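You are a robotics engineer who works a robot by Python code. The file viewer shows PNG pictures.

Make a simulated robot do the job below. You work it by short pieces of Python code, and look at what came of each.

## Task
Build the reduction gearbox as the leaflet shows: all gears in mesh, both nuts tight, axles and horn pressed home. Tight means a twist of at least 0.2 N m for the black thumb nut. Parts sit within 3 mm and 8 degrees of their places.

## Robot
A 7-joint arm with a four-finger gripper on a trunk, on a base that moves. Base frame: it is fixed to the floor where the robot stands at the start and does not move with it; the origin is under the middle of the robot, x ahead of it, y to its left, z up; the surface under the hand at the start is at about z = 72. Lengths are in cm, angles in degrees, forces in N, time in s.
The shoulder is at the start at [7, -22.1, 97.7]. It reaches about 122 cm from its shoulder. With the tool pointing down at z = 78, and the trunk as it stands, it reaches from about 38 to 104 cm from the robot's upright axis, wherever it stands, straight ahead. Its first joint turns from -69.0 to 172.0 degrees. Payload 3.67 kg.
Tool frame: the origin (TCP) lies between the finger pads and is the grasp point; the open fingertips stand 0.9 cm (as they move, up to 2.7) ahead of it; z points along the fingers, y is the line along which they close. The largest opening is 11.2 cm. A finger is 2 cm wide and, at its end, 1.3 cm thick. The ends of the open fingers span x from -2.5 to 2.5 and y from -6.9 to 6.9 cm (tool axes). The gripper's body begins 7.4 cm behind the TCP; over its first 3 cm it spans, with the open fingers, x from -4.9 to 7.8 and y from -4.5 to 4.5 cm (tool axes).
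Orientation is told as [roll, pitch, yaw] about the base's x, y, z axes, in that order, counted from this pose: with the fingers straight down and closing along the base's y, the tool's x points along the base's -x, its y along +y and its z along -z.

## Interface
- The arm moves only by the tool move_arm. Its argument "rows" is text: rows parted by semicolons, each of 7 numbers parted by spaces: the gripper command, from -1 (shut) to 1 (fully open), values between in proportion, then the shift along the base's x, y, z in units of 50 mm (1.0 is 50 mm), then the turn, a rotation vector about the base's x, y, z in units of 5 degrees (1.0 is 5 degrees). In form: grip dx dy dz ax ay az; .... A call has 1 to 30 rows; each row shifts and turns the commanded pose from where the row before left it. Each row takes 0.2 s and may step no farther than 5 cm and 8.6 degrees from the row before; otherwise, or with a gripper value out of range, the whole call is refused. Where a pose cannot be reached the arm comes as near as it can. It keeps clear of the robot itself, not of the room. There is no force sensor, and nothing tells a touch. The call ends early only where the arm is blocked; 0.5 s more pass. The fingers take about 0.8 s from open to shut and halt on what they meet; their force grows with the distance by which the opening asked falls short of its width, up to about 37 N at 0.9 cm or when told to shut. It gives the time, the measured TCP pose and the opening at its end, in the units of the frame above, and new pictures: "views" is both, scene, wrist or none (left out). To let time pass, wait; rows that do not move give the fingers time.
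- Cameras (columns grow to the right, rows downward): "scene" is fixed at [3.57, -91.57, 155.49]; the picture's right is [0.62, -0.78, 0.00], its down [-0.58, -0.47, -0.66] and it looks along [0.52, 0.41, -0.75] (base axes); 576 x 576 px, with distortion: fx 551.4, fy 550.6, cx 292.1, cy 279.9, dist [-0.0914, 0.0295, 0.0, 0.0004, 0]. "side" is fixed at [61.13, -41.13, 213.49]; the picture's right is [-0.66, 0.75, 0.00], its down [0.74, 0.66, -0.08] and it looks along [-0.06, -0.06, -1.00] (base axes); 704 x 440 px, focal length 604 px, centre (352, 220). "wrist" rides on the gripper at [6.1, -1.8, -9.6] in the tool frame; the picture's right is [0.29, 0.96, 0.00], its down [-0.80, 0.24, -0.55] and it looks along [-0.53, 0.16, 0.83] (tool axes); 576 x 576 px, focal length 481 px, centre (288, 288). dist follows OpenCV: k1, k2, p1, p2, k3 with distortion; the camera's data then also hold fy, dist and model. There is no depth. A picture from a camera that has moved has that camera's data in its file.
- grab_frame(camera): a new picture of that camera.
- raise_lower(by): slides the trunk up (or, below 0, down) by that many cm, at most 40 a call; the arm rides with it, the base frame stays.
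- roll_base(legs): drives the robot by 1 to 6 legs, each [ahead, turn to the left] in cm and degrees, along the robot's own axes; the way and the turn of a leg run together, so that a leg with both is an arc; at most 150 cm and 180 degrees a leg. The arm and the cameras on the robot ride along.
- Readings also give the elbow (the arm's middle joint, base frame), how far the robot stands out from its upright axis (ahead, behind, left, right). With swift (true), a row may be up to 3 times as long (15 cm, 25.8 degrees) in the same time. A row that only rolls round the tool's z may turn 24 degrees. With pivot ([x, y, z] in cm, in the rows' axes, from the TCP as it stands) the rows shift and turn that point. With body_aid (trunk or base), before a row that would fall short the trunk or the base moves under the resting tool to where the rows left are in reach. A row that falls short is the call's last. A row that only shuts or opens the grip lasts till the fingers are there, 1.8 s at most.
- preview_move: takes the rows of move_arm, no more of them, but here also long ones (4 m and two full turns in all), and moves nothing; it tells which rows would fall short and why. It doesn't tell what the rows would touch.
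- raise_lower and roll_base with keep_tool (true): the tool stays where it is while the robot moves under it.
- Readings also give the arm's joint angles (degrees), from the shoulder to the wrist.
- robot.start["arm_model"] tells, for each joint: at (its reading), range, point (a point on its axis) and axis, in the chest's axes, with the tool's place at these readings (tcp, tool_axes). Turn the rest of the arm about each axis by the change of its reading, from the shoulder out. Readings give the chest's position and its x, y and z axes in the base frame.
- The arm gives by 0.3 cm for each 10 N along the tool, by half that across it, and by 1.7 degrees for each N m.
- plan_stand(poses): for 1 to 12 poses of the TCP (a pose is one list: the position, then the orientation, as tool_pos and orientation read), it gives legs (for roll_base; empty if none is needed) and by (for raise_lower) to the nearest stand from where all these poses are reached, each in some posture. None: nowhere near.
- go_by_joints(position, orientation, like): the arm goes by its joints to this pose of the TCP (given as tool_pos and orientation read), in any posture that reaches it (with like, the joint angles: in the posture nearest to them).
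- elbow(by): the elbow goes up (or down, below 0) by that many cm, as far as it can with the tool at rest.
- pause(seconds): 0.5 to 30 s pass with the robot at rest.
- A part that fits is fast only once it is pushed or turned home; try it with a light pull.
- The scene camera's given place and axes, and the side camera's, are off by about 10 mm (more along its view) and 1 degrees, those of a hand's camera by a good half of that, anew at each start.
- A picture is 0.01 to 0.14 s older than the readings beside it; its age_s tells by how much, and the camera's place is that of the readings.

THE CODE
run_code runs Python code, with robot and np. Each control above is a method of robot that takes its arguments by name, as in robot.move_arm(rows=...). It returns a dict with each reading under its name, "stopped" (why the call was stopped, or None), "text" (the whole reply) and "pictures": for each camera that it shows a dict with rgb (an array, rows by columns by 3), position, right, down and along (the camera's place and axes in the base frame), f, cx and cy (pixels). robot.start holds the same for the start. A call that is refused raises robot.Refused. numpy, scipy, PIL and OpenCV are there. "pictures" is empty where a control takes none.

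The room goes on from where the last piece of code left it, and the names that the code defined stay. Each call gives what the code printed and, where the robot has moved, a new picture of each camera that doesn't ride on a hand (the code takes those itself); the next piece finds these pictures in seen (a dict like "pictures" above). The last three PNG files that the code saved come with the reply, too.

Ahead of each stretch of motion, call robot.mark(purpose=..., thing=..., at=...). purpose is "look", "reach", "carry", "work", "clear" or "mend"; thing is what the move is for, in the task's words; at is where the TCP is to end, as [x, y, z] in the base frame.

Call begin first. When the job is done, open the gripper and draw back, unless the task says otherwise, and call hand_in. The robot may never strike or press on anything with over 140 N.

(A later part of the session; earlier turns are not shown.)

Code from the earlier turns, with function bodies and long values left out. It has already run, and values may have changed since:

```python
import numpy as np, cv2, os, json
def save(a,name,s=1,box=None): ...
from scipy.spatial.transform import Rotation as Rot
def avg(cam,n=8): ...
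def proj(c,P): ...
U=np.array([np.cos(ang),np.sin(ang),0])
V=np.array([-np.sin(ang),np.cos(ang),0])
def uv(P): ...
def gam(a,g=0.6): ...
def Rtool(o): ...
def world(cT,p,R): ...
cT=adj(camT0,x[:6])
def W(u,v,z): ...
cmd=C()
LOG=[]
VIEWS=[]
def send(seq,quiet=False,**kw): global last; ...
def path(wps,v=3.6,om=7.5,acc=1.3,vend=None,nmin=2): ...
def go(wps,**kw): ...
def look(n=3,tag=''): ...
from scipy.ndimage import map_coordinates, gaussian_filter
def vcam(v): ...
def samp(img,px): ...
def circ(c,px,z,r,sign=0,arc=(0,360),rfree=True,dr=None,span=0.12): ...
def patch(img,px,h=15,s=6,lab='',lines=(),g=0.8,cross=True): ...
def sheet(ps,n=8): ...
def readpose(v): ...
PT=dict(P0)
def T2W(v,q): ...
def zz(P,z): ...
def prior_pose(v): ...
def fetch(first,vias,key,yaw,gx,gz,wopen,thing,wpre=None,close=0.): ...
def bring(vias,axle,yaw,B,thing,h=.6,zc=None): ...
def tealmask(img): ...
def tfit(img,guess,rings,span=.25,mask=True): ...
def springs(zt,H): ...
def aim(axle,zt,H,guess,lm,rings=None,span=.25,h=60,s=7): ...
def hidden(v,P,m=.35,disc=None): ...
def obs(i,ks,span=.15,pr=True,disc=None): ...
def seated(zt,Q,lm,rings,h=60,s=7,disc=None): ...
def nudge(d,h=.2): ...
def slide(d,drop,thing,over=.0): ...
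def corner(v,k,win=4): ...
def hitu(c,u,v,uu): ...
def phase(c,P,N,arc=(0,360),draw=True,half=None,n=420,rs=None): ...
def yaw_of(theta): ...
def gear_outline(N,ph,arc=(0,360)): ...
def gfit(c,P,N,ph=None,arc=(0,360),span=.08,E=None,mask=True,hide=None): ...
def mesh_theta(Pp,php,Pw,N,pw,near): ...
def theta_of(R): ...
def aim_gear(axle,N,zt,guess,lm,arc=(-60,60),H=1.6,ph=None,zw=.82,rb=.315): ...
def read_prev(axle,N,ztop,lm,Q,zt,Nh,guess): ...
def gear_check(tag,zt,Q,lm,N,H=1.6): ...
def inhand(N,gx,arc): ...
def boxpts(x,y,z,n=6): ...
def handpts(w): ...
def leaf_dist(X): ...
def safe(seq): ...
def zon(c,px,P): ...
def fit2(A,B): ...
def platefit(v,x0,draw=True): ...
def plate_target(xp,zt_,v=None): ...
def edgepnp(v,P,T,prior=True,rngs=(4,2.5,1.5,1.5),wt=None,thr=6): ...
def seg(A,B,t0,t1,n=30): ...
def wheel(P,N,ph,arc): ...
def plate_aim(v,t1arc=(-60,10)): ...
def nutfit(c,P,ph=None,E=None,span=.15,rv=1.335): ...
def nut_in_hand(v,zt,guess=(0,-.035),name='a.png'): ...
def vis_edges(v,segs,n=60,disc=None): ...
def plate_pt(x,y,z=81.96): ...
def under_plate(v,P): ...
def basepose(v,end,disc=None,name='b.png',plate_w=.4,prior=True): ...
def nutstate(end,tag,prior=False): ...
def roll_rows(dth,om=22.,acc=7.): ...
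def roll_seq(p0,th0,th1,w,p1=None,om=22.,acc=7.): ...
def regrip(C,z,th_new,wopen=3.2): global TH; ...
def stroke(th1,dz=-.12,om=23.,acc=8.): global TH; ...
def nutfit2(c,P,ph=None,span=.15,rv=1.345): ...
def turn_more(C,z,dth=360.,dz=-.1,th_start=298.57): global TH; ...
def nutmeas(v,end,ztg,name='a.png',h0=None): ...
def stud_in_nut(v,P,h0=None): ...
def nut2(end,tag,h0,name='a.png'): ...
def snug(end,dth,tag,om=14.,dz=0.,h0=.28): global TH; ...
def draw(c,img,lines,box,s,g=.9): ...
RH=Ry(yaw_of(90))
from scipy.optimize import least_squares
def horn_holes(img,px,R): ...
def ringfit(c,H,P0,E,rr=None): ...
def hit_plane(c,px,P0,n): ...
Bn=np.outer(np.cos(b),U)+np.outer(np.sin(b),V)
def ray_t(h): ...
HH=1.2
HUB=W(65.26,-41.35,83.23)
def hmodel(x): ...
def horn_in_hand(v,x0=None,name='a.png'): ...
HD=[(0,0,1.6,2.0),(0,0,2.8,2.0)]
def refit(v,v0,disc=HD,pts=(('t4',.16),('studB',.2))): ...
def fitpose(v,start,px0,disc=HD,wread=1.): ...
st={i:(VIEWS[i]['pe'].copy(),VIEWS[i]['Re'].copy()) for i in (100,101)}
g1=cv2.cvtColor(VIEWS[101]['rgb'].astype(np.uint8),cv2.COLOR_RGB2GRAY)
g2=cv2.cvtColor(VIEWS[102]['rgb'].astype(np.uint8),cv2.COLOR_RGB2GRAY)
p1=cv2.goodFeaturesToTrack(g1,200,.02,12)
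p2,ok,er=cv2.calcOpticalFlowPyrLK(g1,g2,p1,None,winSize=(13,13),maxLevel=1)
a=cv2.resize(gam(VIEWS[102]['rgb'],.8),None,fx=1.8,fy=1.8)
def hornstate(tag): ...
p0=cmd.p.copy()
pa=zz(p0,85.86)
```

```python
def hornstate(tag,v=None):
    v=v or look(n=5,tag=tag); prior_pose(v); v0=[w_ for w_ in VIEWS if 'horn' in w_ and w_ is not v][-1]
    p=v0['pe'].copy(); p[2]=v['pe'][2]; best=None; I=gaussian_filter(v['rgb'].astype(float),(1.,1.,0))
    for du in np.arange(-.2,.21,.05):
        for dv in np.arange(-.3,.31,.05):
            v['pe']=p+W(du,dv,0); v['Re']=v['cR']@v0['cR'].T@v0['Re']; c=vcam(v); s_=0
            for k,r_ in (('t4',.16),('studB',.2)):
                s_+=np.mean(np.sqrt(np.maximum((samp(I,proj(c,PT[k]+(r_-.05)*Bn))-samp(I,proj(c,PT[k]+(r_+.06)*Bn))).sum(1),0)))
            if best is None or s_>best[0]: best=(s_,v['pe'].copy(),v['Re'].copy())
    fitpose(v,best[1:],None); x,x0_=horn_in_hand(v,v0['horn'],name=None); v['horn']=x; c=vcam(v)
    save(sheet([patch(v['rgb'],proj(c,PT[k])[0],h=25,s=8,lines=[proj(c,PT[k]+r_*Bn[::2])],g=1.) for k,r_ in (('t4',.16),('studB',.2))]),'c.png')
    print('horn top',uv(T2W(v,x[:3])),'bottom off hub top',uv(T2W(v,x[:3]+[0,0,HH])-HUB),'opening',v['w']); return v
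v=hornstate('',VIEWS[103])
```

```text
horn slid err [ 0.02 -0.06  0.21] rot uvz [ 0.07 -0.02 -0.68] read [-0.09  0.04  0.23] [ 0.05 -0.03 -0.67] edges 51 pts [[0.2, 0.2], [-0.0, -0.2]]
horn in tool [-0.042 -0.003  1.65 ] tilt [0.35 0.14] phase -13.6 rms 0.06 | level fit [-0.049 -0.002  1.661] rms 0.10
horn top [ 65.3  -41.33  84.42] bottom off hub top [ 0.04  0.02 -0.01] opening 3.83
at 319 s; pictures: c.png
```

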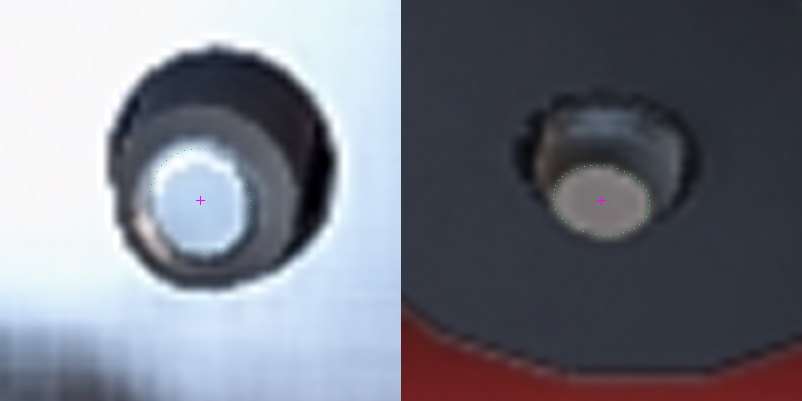

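```python
for i in range(1,len(VIEWS)):
    a,b_=VIEWS[i-1],VIEWS[i]
    if 'pe' in a and 'pe' in b_:
        d=b_['cp']-a['cp']
        if np.linalg.norm(d)<3.2 and abs(theta_of(a['cR'])-theta_of(b_['cR']))<8 and np.linalg.norm(d)>0:
            ra=uv(np.degrees(Rot.from_matrix(a['Re']@a['cR'].T).as_rotvec())); rb=uv(np.degrees(Rot.from_matrix(b_['Re']@b_['cR'].T).as_rotvec()))
            print(i,'%-22s'%b_['tag'][:22],'cmd step',uv(d),'err before',uv(a['pe']-a['cp']),'after',uv(b_['pe']-b_['cp']),'rot',ra,rb)
for L_ in LOG[-4:]: print(L_[3]['joint angles'],L_[3]['chest position'],L_[3]['robot x, y, heading'],L_[3]['tool_pos'])
```

```text
7 h1 in .35              cmd step [ 0.01 -0.11 -1.62] err before [-0.06 -0.04  0.01] after [ 0.02 -0.07  0.01] rot [ 0.1   0.13 -0.1 ] [0.24 0.34 0.02]
8 h1 in .95              cmd step [-0.03  0.02 -0.6 ] err before [ 0.02 -0.07  0.01] after [ 0.01 -0.08  0.05] rot [0.24 0.34 0.02] [ 0.28  0.16 -0.03]
9 h1 in 1.85             cmd step [ 0.   0.  -0.9] err before [ 0.01 -0.08  0.05] after [ 0.   -0.07  0.66] rot [ 0.28  0.16 -0.03] [0.43 0.08 0.06]
10 h1 in 2.35             cmd step [ 0.   0.  -0.5] err before [ 0.   -0.07  0.66] after [-0.02 -0.05  0.89] rot [0.43 0.08 0.06] [ 0.59 -0.08  0.01]
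11 pull                   cmd step [0.   0.   1.14] err before [-0.02 -0.05  0.89] after [-0.03 -0.06 -0.25] rot [ 0.59 -0.08  0.01] [0.27 0.17 0.03]
13 pressed h2             cmd step [ 0.01 -0.06 -3.17] err before [-0.03 -0.02 -0.05] after [-0.06  0.    0.71] rot [ 0.1   0.19 -0.05] [ 0.51 -0.25 -0.1 ]
14 pull                   cmd step [0.   0.   0.96] err before [-0.06  0.    0.71] after [-0.04  0.01 -0.26] rot [ 0.51 -0.25 -0.1 ] [ 0.11  0.   -0.06]
17 pull                   cmd step [0.   0.   1.08] err before [-0.03 -0.05  0.83] after [-0.01 -0.04 -0.24] rot [ 0.62 -0.04  0.12] [0.24 0.19 0.03]
20 pull                   cmd step [0.   0.   1.04] err before [-0.07 -0.01  0.79] after [-0.07  0.01 -0.21] rot [0.56 0.08 0.1 ] [0.08 0.33 0.1 ]
23 pull                   cmd step [0.   0.   1.04] err before [-0.04 -0.02  0.79] after [-0.11  0.02 -0.26] rot [0.35 0.47 0.03] [0.11 0.2  0.07]
29 pinion on              cmd step [ 0.01 -0.09 -2.22] err before [ 0.    0.02 -0.08] after [-0.09  0.03  0.38] rot [-0.01  0.14 -0.06] [-0.04  0.03 -0.03]
35 hover t3               cmd step [ 0.06  0.13 -0.47] err before [-0.09 -0.18  0.02] after [ 0.01 -0.19 -0.03] rot [-0.01  0.07 -0.21] [ 0.    0.12 -0.2 ]
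59 purple in mesh         cmd step [-0.03 -0.03 -2.57] err before [ 0.03 -0.02 -0.03] after [ 0.04 -0.07  0.01] rot [-0.02  0.06 -0.08] [ 0.07  0.15 -0.08]
63 plate low              cmd step [-0.09  0.02 -0.35] err before [ 0.05 -0.08 -0.01] after [ 0.06 -0.08  0.01] rot [-0.16  0.18  0.07] [0.06 0.15 0.03]
64 plate on studs         cmd step [-0.02 -0.01 -1.  ] err before [ 0.06 -0.08  0.01] after [-0.01 -0.08 -0.04] rot [0.06 0.15 0.03] [0.22 0.12 0.01]
65 plate down             cmd step [ 0.05  0.   -1.18] err before [-0.01 -0.08 -0.04] after [ 0.01 -0.05  0.07] rot [0.22 0.12 0.01] [ 0.02  0.08 -0.03]
67 nutB gripped           cmd step [ 0.01  0.   -2.  ] err before [-0.06 -0.14 -0.06] after [-0.07 -0.14  0.03] rot [0. 0. 0.] [0. 0. 0.]
69 nutB on tip            cmd step [ 0.04  0.01 -0.83] err before [-0.09 -0.08 -0.14] after [-0.07 -0.17 -0.05] rot [ 0.08 -0.2  -0.07] [ 0.13 -0.28 -0.1 ]
70 nutB lower             cmd step [ 0.    0.09 -0.42] err before [-0.07 -0.17 -0.05] after [-0.08 -0.12 -0.03] rot [ 0.13 -0.28 -0.1 ] [ 0.04 -0.31 -0.16]
71 nutB on thread         cmd step [ 0.   -0.01 -0.33] err before [-0.08 -0.12 -0.03] after [-0.05 -0.16  0.01] rot [ 0.04 -0.31 -0.16] [-0.03 -0.14 -0.16]
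72 nutB on thread 2       cmd step [-0.01  0.   -0.27] err before [-0.05 -0.16  0.01] after [-0.05 -0.16  0.28] rot [-0.03 -0.14 -0.16] [-0.03 -0.16 -0.16]
75 nutB stroke 2          cmd step [ 0.   0.  -0.1] err before [-0.05 -0.1  -0.14] after [-0.06 -0.09 -0.11] rot [0.   0.01 0.01] [-0.03 -0.17 -0.39]
76 nutB stroke 3          cmd step [ 0.    0.   -0.04] err before [-0.06 -0.09 -0.11] after [-0.05 -0.08 -0.2 ] rot [-0.03 -0.17 -0.39] [-0.1  -0.09 -0.13]
77 nutB stroke 4          cmd step [ 0.    0.   -0.02] err before [-0.05 -0.08 -0.2 ] after [-0.05 -0.09 -0.01] rot [-0.1  -0.09 -0.13] [ 0.08 -0.29 -0.16]
87 nutA gripped           cmd step [ 0.09  0.05 -1.85] err before [-0.11 -0.14 -0.18] after [ 0.05 -0.04 -0.05] rot [0. 0. 0.] [0. 0. 0.]
89 nutA on thread         cmd step [ 0.13  0.05 -1.89] err before [-0.13 -0.11  0.01] after [-0.27 -0.08  0.06] rot [ 0.18  0.12 -0.22] [ 0.19  0.11 -0.44]
90 nutA stroke 1          cmd step [-0.1  -0.01 -0.19] err before [-0.27 -0.08  0.06] after [-0.05 -0.11  0.32] rot [ 0.19  0.11 -0.44] [-0.03 -0.04 -0.16]
92 nutA stroke 3          cmd step [ 0.    0.   -0.08] err before [-0.04 -0.13  0.04] after [-0.04 -0.12  0.08] rot [-0.06  0.13 -0.31] [-0.17  0.08 -0.34]
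93 nutA stroke 4          cmd step [ 0.    0.   -0.08] err before [-0.04 -0.12  0.08] after [-0.03 -0.14  0.06] rot [-0.17  0.08 -0.34] [-0.02  0.   -0.3 ]
99 horn gripped           cmd step [-0.14 -0.11 -1.91] err before [-0.01 -0.01 -0.04] after [ 0.04  0.01 -0.03] rot [0. 0. 0.] [0. 0. 0.]
101 horn entering          cmd step [-0.03  0.18 -0.88] err before [-0.   -0.25 -0.06] after [ 0.02 -0.22  0.38] rot [ 0.15  0.   -0.68] [-0.06 -0.08 -0.72]
102 horn press 1           cmd step [-0.02 -0.01 -0.5 ] err before [ 0.02 -0.22  0.38] after [ 0.02 -0.18  0.88] rot [-0.06 -0.08 -0.72] [-0.39 -0.14 -0.69]
103 horn slid              cmd step [ 0.03 -0.15  0.68] err before [ 0.02 -0.18  0.88] after [ 0.02 -0.06  0.21] rot [-0.39 -0.14 -0.69] [ 0.07 -0.02 -0.68]
[149.2, 4.1, -56.3, 119.8, 34.3, -44.3, 34.4] [0.09, -0.07, 97.53] [0.02, 0.07, 0.1] [44.08, -63.5, 86.47]
[148.9, 4.2, -55.8, 120.0, 34.6, -43.5, 34.4] [-0.0, 0.09, 97.79] [0.02, 0.07, 0.1] [44.07, -63.24, 86.06]
[148.9, 4.1, -55.8, 120.1, 34.7, -43.2, 34.4] [-0.03, 0.13, 97.79] [0.02, 0.07, 0.1] [44.05, -63.21, 86.04]
[148.5, 3.9, -56.2, 120.0, 35.4, -43.9, 33.6] [0.02, 0.07, 97.82] [0.02, 0.07, 0.1] [44.07, -63.25, 86.06]
at 319 s; pictures: none, as the robot has not moved
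```

```python
tg=W(65.27,-41.15,84.55)
robot.mark(purpose='work',thing='red horn',at=tg.round(1).tolist())
send(path([(zz(tg,85.6),RH,0.,.3),(tg,RH,0.,.3)]))
v=hornstate('horn press 2')
save(cv2.resize(gam(v['rgb'],.8),None,fx=1.6,fy=1.6,interpolation=cv2.INTER_CUBIC),'a.png')
```

```text
t 320.2 uvz [ 65.3  -41.33  84.99] ori [-0.1, 0.0, -113.2] err uvz [ 0.03 -0.18  0.44] rot [ 0.04  0.09 -0.4 ] open 3.81 j [148.1, 4.6, -55.6, 120.2, 35.7, -42.8, 33.4]
view 104 horn press 2 cam in tool [ 6.11  -1.83  -9.547] [0.099 0.04  0.148]
horn press 2 err [ 0.05 -0.23  0.4 ] rot uvz [ 0.04  0.16 -0.54] read [-0.01 -0.18  0.41] [ 0.02  0.15 -0.47] edges 50 pts [[0.3, 0.2], [-0.2, -0.3]]
horn in tool [-0.    -0.019  1.502] tilt [0.35 0.22] phase -12.4 rms 0.09 | level fit [-0.009 -0.017  1.516] rms 0.12
horn top [ 65.29 -41.38  83.45] bottom off hub top [ 0.03 -0.03 -0.98] opening 3.81
at 320 s; pictures: scene, side, c.png, a.png
```

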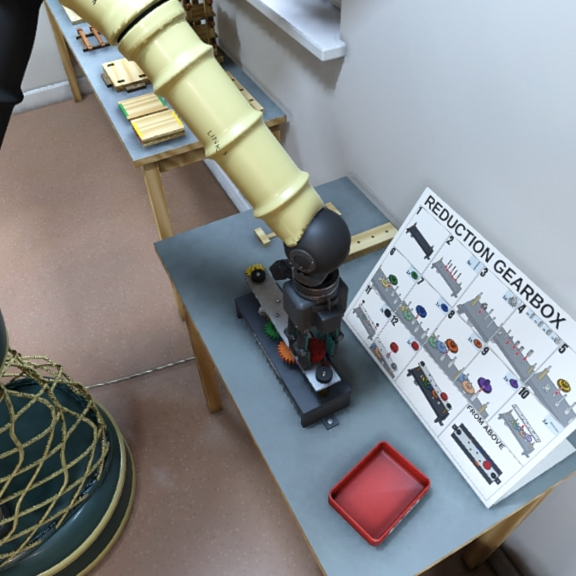

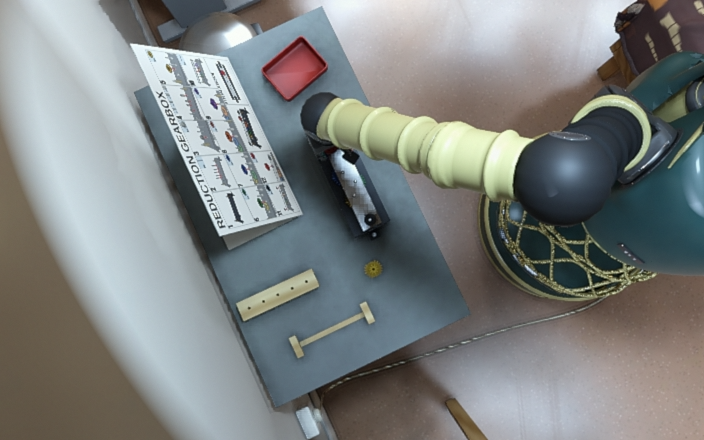

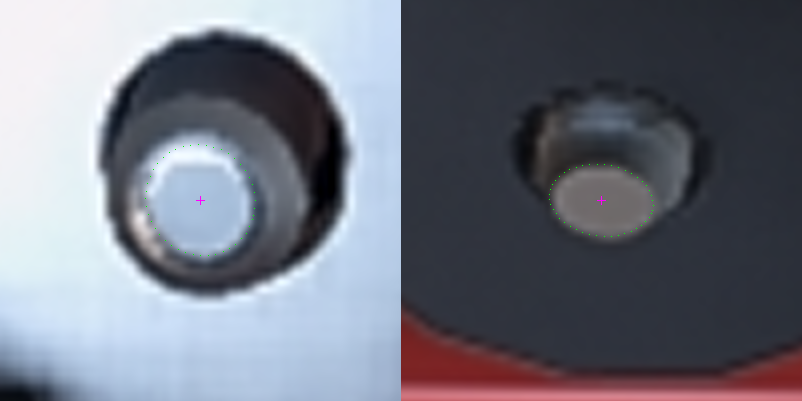

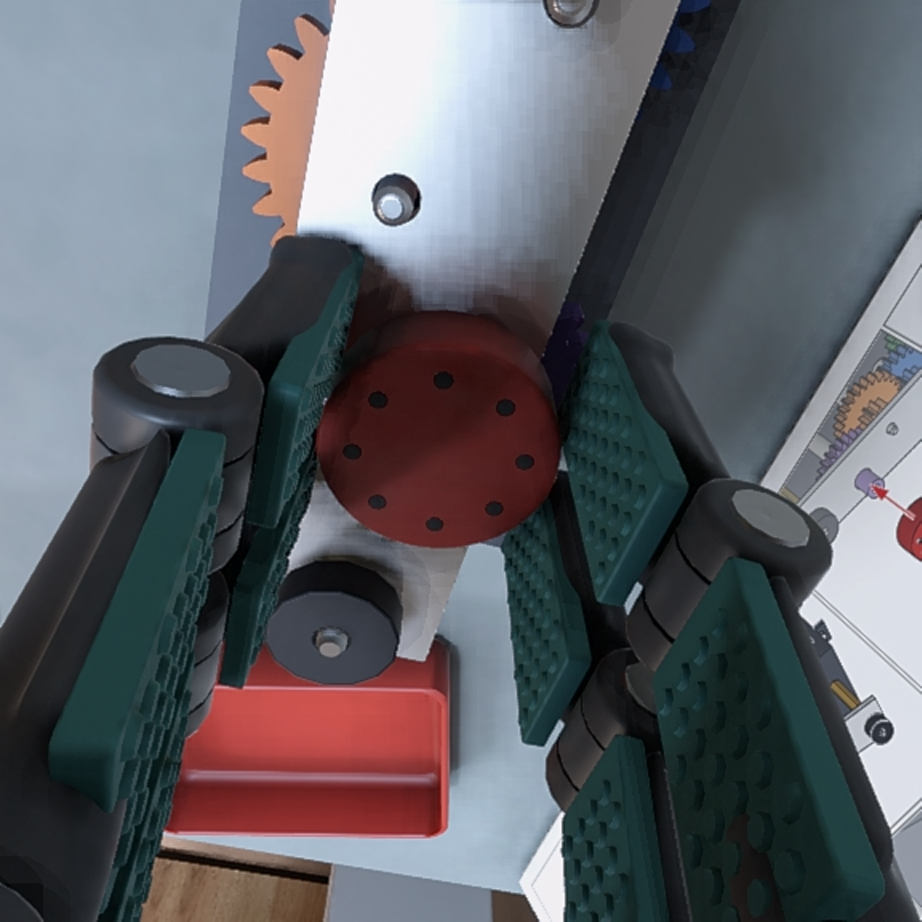

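```python
tg=W(65.26,-41.15,83.75)
robot.mark(purpose='work',thing='red horn',at=zz(tg,84.95).round(1).tolist())
send(path([(tg,RH,0.,.3)]))
v=hornstate('horn press 3')
```

```text
t 320.9 uvz [ 65.24 -41.34  84.86] ori [0.4, -0.3, -113.4] err uvz [-0.02 -0.19  1.11] rot [-0.43 -0.25 -0.6 ] open 3.81 j [148.0, 4.8, -55.4, 120.4, 36.0, -42.0, 33.2]
view 105 horn press 3 cam in tool [ 6.245 -1.85  -9.716] [ 0.086 -0.054 -0.007]
horn press 3 err [-0.01 -0.17  1.18] rot uvz [-0.3  -0.34 -0.64] read [-0.06 -0.13  1.17] [-0.33 -0.36 -0.6 ] edges 50 pts [[0.2, 0.2], [-0.1, -0.4]]
horn in tool [-0.011 -0.016  1.514] tilt [0.33 0.03] phase -12.5 rms 0.10 | level fit [-0.014 -0.016  1.518] rms 0.12
horn top [ 65.25 -41.34  83.42] bottom off hub top [-0.01  0.   -1.01] opening 3.81
at 321 s; pictures: scene, side, c.png
```

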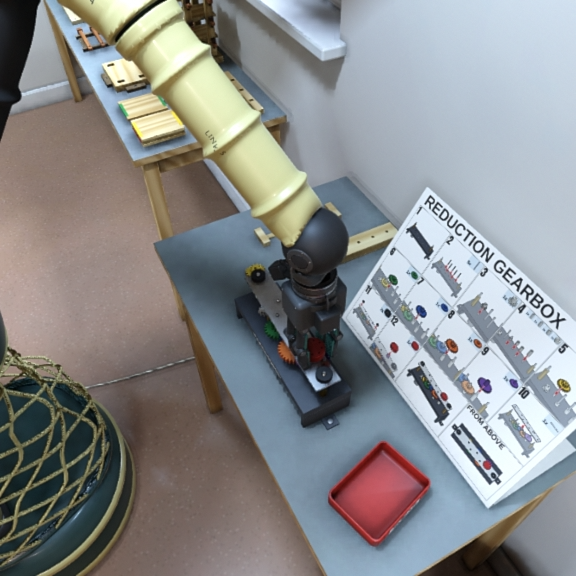

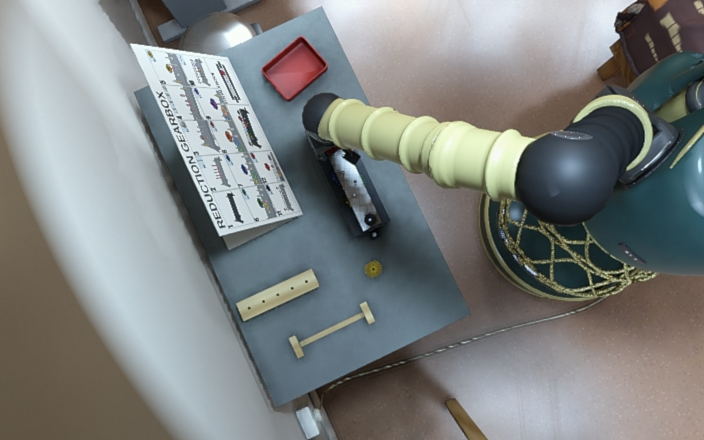

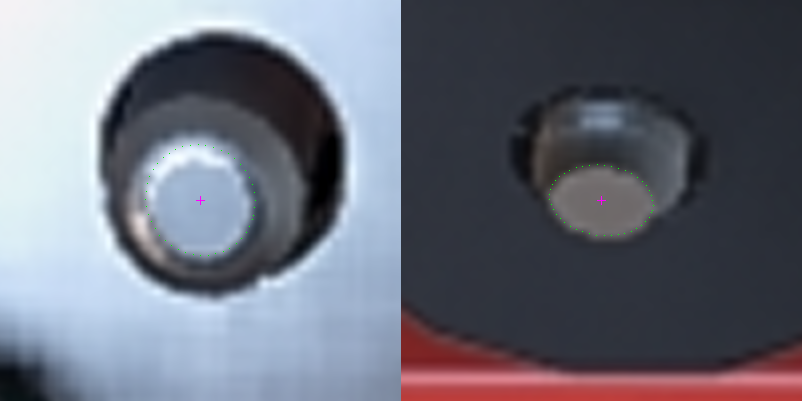

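```python
tg=W(65.26,-41.15,85.5)
robot.mark(purpose='work',thing='red horn',at=tg.round(1).tolist())
send(path([(zz(tg,84.9),RH,0.,.6),(tg,RH,0.,.3)]))
v=hornstate('horn pull')
save(np.hstack([cv2.resize(gam(w_['rgb'],.6)[60:330,300:470],None,fx=3.5,fy=3.5,interpolation=cv2.INTER_CUBIC) for w_ in (VIEWS[105],v)]),'a.png')
```

```text
t 322.2 uvz [ 65.2  -41.32  85.5 ] ori [-0.1, 0.0, -113.4] err uvz [-0.06 -0.17  0.  ] rot [ 0.04  0.09 -0.6 ] open 3.81 j [148.3, 4.3, -55.8, 120.2, 35.4, -43.3, 33.7]
view 106 horn pull cam in tool [ 6.258 -1.821 -9.587] [ 0.045 -0.095  0.063]
horn pull err [ 0.02 -0.18 -0.04] rot uvz [-0.02  0.12 -0.66] read [-0.09 -0.11  0.  ] [-0.05  0.12 -0.63] edges 51 pts [[0.1, 0.2], [-0.1, -0.4]]
horn in tool [-0.012 -0.016  1.514] tilt [ 0.37 -0.01] phase -12.5 rms 0.09 | level fit [-0.015 -0.016  1.518] rms 0.12
horn top [ 65.26 -41.34  83.95] bottom off hub top [-0.    0.01 -0.48] opening 3.81
at 322 s; pictures: scene, side, c.png, a.png
```

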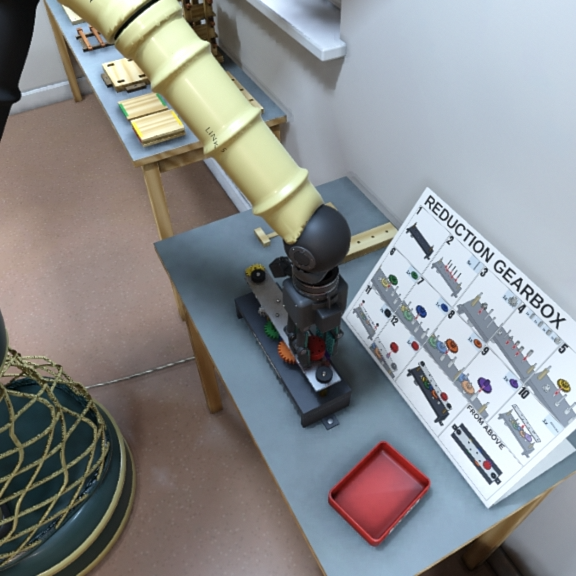

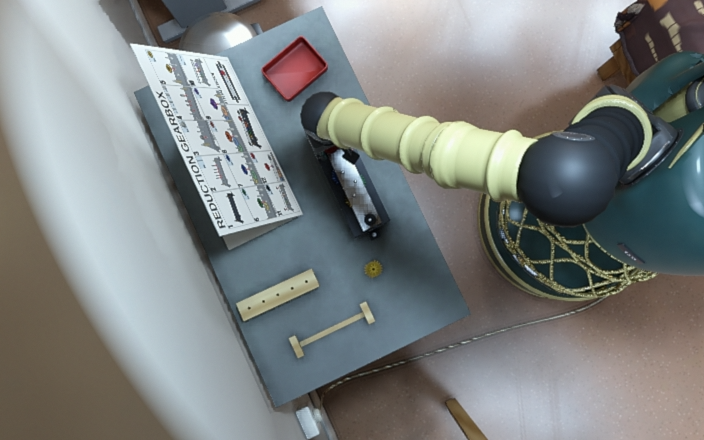

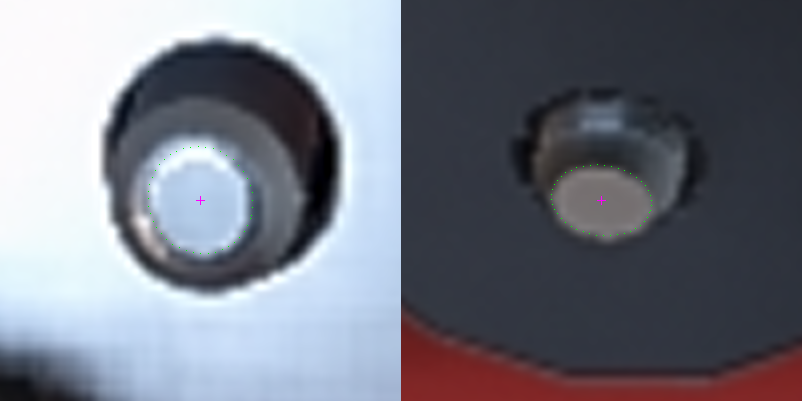

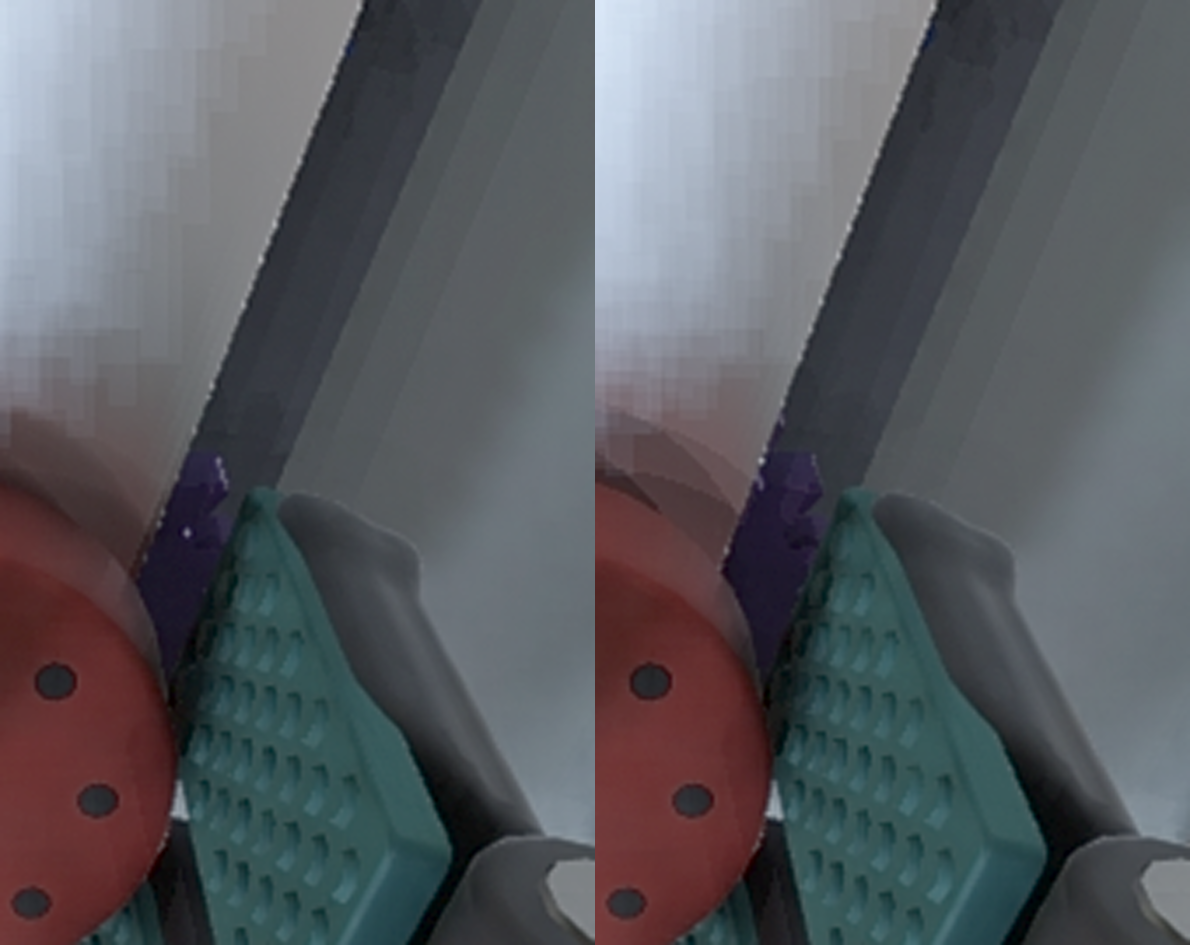

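```python
print({k:uv(PT[k]).tolist() for k in PT})
import types
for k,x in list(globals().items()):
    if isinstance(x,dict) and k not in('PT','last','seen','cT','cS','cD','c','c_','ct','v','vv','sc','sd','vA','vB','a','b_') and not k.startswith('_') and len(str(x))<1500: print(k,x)
print([(i,w_['tag']) for i,w_ in enumerate(VIEWS) if 50<i<66])
```

```text
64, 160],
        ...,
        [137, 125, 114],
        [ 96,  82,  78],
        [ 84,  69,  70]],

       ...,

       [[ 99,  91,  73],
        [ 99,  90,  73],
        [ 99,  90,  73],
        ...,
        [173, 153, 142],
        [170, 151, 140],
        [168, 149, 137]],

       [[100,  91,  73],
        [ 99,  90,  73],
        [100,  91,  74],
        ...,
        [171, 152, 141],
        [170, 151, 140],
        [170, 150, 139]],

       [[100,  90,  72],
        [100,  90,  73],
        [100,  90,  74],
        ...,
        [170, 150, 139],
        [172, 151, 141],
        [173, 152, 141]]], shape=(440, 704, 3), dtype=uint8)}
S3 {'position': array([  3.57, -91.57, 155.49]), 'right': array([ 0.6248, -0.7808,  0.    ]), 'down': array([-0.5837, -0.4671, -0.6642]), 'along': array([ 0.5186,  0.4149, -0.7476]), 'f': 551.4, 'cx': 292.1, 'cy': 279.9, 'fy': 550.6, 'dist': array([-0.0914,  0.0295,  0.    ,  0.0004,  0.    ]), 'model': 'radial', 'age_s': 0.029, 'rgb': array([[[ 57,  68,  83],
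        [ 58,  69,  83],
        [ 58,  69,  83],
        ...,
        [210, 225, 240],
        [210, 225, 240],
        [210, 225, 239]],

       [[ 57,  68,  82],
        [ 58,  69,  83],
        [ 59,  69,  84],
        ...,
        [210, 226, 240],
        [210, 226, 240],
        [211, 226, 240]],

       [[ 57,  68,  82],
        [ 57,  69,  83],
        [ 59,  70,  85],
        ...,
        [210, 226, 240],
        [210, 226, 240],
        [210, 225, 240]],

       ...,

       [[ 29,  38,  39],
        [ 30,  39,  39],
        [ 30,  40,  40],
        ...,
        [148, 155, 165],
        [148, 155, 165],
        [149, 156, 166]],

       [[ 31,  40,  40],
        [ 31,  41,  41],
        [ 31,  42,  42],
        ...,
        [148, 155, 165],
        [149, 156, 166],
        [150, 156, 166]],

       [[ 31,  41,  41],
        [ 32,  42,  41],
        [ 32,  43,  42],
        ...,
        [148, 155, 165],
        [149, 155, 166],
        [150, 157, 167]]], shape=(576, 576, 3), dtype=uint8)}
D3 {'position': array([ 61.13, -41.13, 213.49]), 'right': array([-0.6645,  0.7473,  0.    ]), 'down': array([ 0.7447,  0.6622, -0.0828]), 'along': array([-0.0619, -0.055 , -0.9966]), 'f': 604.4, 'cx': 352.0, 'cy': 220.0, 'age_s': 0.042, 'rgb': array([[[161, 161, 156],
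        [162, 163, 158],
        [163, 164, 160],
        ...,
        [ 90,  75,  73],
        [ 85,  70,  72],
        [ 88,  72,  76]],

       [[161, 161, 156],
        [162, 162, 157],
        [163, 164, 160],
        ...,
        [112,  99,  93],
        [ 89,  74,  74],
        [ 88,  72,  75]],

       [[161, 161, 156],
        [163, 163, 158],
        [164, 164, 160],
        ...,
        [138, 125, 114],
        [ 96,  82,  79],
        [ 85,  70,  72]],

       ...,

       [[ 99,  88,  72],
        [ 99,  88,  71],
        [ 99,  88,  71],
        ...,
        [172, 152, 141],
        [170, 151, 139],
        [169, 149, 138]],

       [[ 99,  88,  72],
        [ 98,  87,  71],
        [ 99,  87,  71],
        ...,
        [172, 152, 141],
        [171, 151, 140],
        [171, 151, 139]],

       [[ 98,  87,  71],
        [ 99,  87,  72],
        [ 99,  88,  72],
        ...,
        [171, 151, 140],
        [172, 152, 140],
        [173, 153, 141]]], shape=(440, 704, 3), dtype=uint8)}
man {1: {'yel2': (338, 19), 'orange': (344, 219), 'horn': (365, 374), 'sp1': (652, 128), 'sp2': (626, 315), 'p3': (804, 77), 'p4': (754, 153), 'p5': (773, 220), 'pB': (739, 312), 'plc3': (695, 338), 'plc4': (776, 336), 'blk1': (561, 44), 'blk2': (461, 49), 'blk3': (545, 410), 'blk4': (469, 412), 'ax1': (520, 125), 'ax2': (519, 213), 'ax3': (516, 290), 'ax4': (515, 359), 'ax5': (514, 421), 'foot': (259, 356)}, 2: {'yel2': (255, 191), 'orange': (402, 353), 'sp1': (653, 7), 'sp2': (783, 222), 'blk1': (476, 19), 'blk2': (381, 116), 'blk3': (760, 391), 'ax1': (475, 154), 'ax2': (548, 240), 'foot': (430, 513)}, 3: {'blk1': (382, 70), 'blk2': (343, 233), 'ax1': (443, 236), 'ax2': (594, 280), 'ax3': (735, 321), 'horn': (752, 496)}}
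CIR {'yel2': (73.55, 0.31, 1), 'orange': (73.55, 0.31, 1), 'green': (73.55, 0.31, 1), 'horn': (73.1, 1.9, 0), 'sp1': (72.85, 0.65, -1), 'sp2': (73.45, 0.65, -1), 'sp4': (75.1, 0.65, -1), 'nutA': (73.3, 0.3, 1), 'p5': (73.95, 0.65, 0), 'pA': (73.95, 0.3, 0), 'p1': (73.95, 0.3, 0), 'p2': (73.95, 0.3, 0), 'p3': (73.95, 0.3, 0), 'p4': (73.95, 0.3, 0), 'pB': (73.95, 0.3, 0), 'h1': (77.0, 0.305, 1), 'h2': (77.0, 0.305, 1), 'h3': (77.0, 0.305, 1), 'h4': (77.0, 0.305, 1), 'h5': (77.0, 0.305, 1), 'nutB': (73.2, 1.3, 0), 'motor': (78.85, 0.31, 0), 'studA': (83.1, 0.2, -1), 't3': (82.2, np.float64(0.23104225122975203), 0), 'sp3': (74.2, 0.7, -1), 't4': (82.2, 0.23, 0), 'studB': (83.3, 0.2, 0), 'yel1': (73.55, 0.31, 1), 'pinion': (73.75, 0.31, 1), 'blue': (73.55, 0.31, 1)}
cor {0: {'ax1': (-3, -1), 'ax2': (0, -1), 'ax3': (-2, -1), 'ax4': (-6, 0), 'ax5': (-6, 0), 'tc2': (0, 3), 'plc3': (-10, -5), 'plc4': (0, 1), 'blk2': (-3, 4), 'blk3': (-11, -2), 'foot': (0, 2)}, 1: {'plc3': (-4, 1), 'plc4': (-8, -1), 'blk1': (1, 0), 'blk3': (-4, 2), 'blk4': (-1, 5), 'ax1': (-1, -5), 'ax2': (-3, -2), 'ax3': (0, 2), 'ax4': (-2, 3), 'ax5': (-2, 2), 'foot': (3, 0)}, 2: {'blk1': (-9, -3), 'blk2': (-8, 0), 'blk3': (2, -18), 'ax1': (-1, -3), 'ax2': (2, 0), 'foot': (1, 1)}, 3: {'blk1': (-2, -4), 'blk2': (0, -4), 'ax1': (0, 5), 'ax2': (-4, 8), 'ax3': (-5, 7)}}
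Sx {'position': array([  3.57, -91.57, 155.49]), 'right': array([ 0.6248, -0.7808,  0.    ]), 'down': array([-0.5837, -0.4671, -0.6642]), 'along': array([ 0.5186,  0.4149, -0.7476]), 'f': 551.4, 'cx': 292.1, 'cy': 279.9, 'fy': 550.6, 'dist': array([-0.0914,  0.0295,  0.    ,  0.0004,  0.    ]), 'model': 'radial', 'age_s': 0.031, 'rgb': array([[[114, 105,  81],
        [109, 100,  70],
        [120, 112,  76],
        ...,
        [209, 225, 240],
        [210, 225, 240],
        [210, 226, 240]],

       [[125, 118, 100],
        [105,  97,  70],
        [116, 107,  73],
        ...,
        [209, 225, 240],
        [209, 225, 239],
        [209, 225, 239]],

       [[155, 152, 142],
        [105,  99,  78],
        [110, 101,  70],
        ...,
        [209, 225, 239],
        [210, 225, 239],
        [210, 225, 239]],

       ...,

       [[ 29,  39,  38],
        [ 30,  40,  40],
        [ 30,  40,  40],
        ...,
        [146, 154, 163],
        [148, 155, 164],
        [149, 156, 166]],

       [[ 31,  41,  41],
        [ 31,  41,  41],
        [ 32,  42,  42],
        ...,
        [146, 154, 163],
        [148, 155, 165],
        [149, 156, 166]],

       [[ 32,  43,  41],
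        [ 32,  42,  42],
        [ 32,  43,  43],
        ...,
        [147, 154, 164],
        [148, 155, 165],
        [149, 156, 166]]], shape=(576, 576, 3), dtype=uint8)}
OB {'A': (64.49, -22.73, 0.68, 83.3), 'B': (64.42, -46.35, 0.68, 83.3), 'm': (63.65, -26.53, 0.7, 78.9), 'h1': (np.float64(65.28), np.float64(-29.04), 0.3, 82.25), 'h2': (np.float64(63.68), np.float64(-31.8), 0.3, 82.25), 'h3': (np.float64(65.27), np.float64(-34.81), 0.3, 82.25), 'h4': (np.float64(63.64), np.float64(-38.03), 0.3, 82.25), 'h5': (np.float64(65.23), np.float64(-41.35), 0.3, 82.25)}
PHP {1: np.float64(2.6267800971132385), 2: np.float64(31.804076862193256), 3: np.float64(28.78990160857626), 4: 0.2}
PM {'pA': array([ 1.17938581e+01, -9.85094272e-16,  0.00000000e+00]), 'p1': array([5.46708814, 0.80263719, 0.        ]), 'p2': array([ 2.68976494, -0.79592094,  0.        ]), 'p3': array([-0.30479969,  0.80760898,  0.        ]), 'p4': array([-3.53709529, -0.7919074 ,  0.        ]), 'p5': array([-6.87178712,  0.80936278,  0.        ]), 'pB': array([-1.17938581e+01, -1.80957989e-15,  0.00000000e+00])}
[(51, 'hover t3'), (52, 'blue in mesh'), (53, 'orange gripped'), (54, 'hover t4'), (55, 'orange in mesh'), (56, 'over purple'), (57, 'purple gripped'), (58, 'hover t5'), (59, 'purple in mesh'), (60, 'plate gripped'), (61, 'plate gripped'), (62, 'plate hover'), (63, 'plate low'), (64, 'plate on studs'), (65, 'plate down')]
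at 322 s; pictures: none, as the robot has not moved
```

```python
tg=W(65.26,-41.15,84.6)
robot.mark(purpose='work',thing='red horn',at=zz(tg,84.95).round(1).tolist())
send(path([(tg,RH,0.,.35)]))
v=hornstate('horn back down')
```

```text
t 323.0 uvz [ 65.08 -41.2   85.05] ori [0.1, -0.1, -113.4] err uvz [-0.18 -0.05  0.45] rot [-0.13 -0.05 -0.6 ] open 3.81 j [148.2, 4.7, -55.5, 120.4, 35.7, -42.4, 33.5]
view 107 horn back down cam in tool [ 5.945 -1.692 -9.453] [0.076 0.035 0.015]
horn back down err [ 0.01 -0.18  0.37] rot uvz [-0.06 -0.06 -0.65] read [-0.14 -0.13  0.38] [-0.08 -0.06 -0.61] edges 51 pts [[0.3, 0.2], [-0.2, -0.2]]
horn in tool [-0.007 -0.017  1.507] tilt [0.31 0.04] phase -12.5 rms 0.08 | level fit [-0.01  -0.017  1.512] rms 0.11
horn top [ 65.25 -41.34  83.46] bottom off hub top [-0.01  0.01 -0.97] opening 3.81
at 323 s; pictures: scene, side, c.png
```

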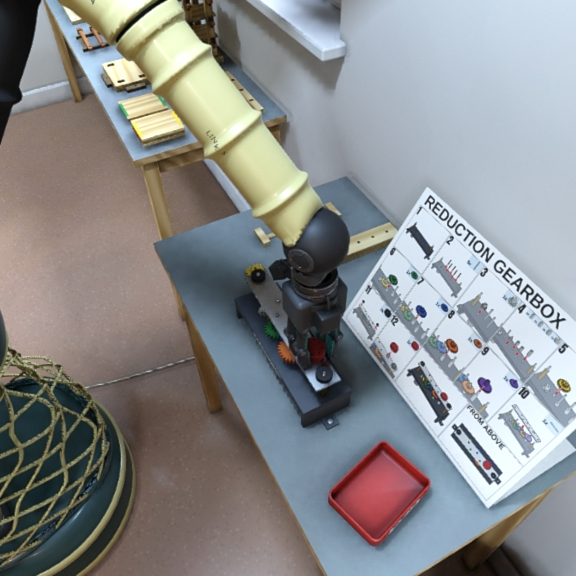

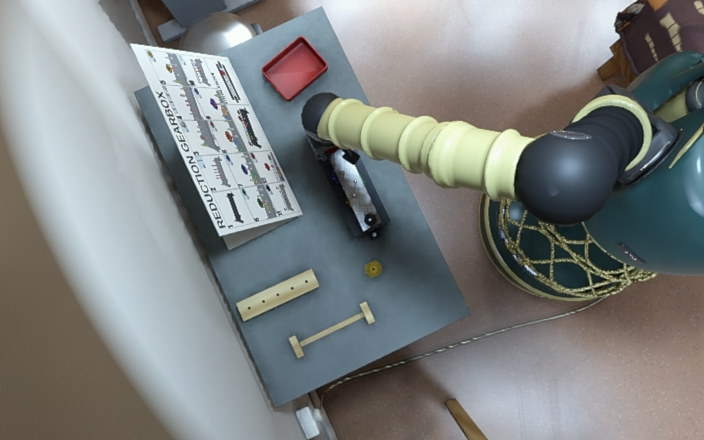

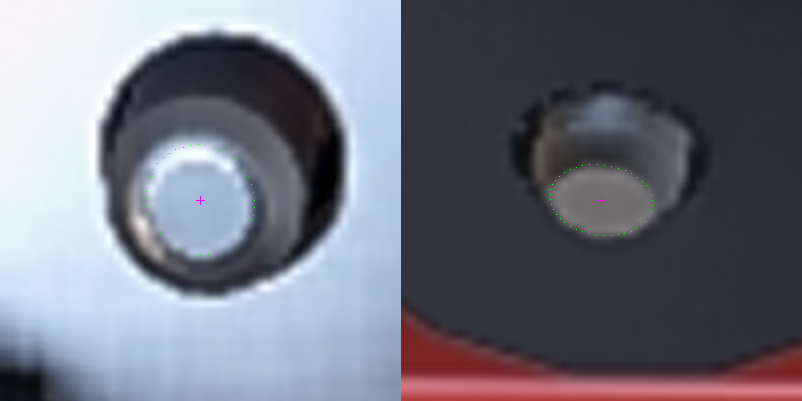

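```python
p0=zz(cmd.p,84.97); end=W(56,-36,100)
robot.mark(purpose='clear',thing='red horn',at=end.round(1).tolist())
send([(p0,RH,0.),(p0,RH,5.0)],quiet=True)
go([(zz(p0,88.),RH,5.2,2.2),(W(62,-39.5,95),RH,7.5),(end,RH,10.)])
v=look(n=6,tag='final'); prior_pose(v)
save(cv2.resize(gam(v['rgb'],.8),None,fx=2,fy=2,interpolation=cv2.INTER_CUBIC),'a.png')
sc=avg('scene',8); sd=avg('side',8)
save(cv2.resize(gam(sc['rgb'],.8)[250:440,215:375],None,fx=6,fy=6,interpolation=cv2.INTER_CUBIC),'b.png')
```

```text
t 326.6 uvz [ 56.02 -36.16  99.73] ori [0.0, 0.1, -113.0] err uvz [ 0.02 -0.16 -0.27] rot [ 0.09 -0.04 -0.2 ] open 9.97 j [159.6, -12.3, -62.7, 127.4, 28.7, -57.1, 35.7]
view 108 final cam in tool [ 6.128 -1.855 -9.769] [-0.051 -0.041  0.078]
at 327 s; pictures: scene, side, a.png, b.png
```

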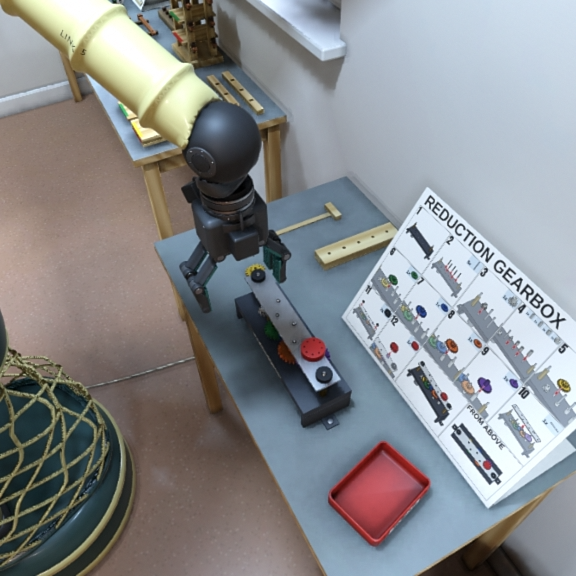

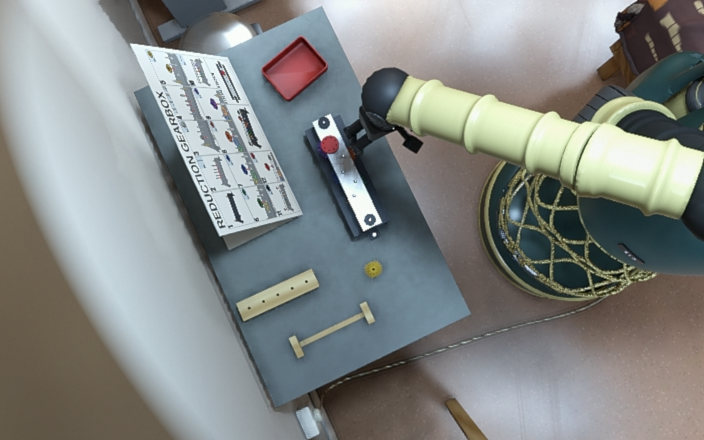

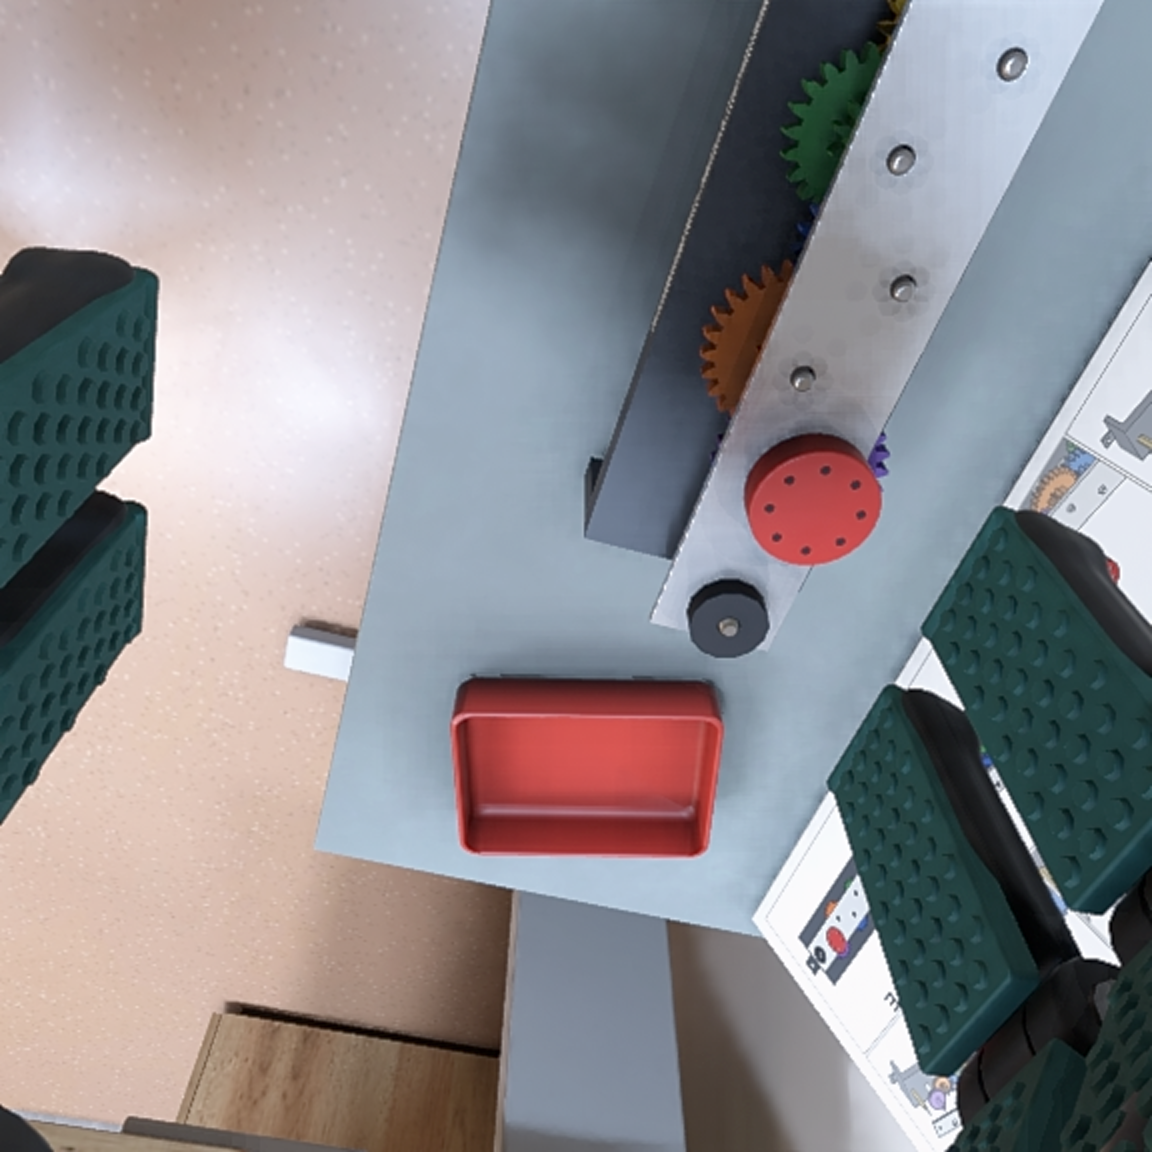

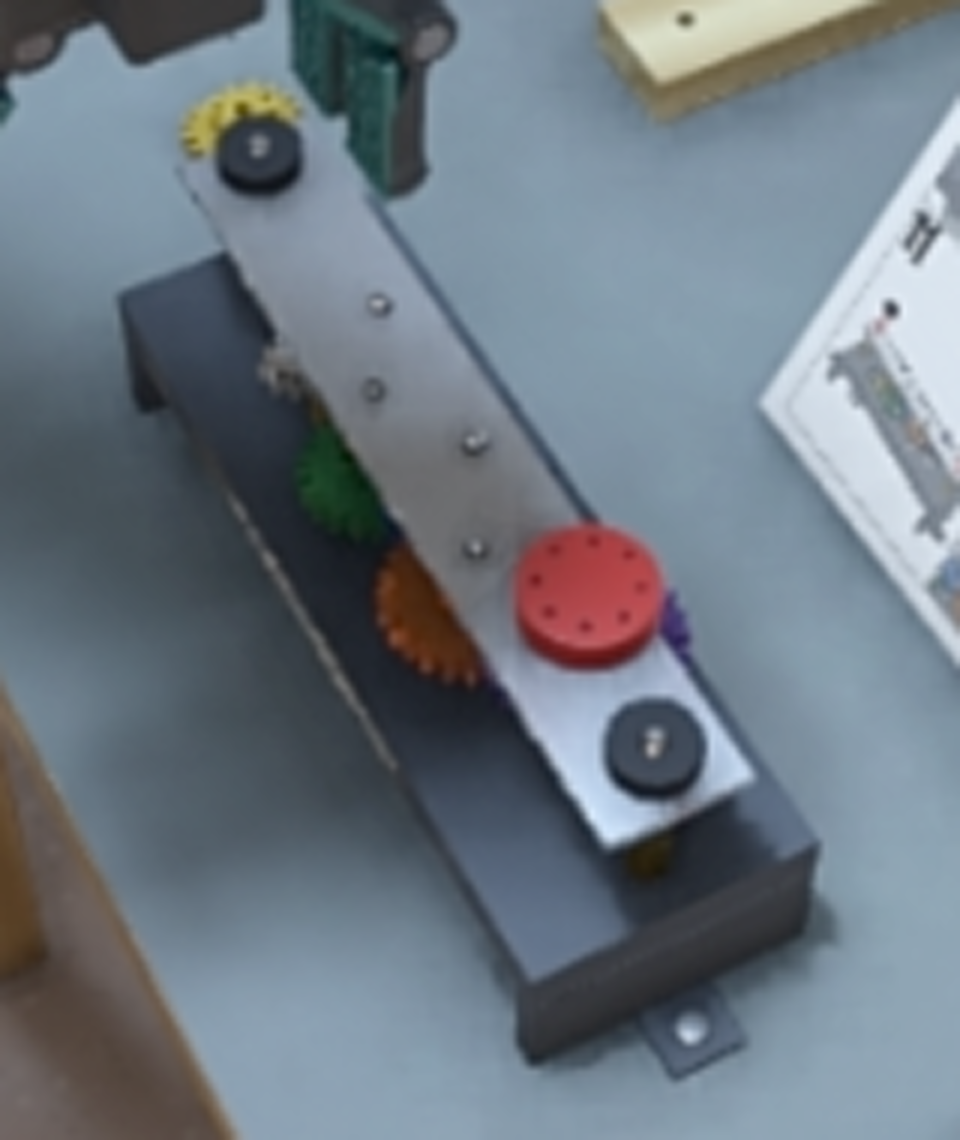

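```python
c=vcam(v); v['obs']={}
for k,r_ in (('t1',.16),('t2',.16),('t3',.16),('t4',.16),('studB',.2)):
    px=proj(c,PT[k])[0]; p1,C1,r1=circ(c,px,PT[k][2],r_,sign=-1,span=.2,rfree=False); v['obs'][k]=p1
basepose(v,'B',None,prior=False,name=None); c=vcam(v)
H=horn_holes(v['rgb'],proj(c,zz(HUB,83.45))[0],45); print(len(H))
for z in (83.3,83.45,83.6):
    C,rr,e,q=ringfit(c,H,zz(HUB,z),[U,V]); print(z,uv(C-zz(HUB,z))[:2],round(rr,3))
s0=robot.start['pictures']['side']['rgb']
a=np.hstack([gam(s0,.9)[0:420,120:480],gam(sd['rgb'],.9)[0:420,120:480]]); save(cv2.resize(a,None,fx=2,fy=2,interpolation=cv2.INTER_CUBIC),'a.png')
for name,box in (('leaflet',(150,60,290,240)),('tray',(260,35,330,102)),('spare gear',(362,258,385,281)),('block',(235,265,322,325))):
    x0,y0,x1,y1=box; A=cv2.cvtColor(s0[y0:y1,x0:x1].astype(np.uint8),cv2.COLOR_RGB2GRAY).astype(np.float32); B=cv2.cvtColor(sd['rgb'][y0:y1,x0:x1].astype(np.uint8),cv2.COLOR_RGB2GRAY).astype(np.float32)
    print(name,np.round(cv2.phaseCorrelate(A,B)[0],2))
```

```text
pose err uvz [ 0.04 -0.03 -0.05] rot [ 0.12 -0.09 -0.42] edges 113 med 0.28 pts [[0.2, -0.4], [0.3, 0.0], [1.2, 0.2], [1.0, 0.7], [-0.9, -0.5]]
0
Traceback (most recent call last):
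  File "code146", line 7, in <module>
    C,rr,e,q=ringfit(c,H,zz(HUB,z),[U,V]); print(z,uv(C-zz(HUB,z))[:2],round(rr,3))
             ~~~~~~~^^^^^^^^^^^^^^^^^^^^^
  File "code127", line 17, in ringfit
    X=np.array([hit_plane(c,h,P0,np.cross(E[0],E[1])) for h in H]); q=(X-P0)@np.array(E).T
                                                                       ~^~~
ValueError: operands could not be broadcast together with shapes (0,) (3,)
at 327 s; pictures: none, as the robot has not moved
```

```python
for z in (83.3,83.45,83.6):
    p1,C,r1=circ(c,proj(c,zz(HUB,z))[0],z,1.97,arc=(180,360),rfree=False,span=.2); print(z,uv(C-zz(HUB,z))[:2],round(r1,3))
save(patch(v['rgb'],proj(c,zz(HUB,83.45))[0],h=60,s=6,lines=[proj(c,zz(HUB,83.45)+2.0*Bn),proj(c,zz(HUB,83.45)+1.4*Bn),proj(c,zz(HUB,82.25)+2.0*Bn[10:45])],cross=False),'b.png')
s0=robot.start['pictures']['side']['rgb']
a=np.hstack([gam(s0,.9)[0:420,120:480],gam(sd['rgb'],.9)[0:420,120:480]]); save(cv2.resize(a,None,fx=2,fy=2,interpolation=cv2.INTER_CUBIC),'a.png')
for name,box in (('leaflet',(150,60,290,240)),('tray',(260,35,330,102)),('spare gear',(362,258,385,281)),('block',(235,265,322,325))):
    x0,y0,x1,y1=box; A=cv2.cvtColor(s0[y0:y1,x0:x1].astype(np.uint8),cv2.COLOR_RGB2GRAY).astype(np.float32); B=cv2.cvtColor(sd['rgb'][y0:y1,x0:x1].astype(np.uint8),cv2.COLOR_RGB2GRAY).astype(np.float32)
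    print(name,np.round(cv2.phaseCorrelate(A,B)[0],2))
```

```text
83.3 [ 0.09 -0.06] 1.97
83.45 [0.03 0.02] 1.97
83.6 [-0.03  0.11] 1.97
leaflet [-0.   -0.01]
tray [ 0.07 -0.06]
spare gear [-0.21  0.17]
block [ 0.57 -0.16]
at 327 s; pictures: b.png, a.png
```

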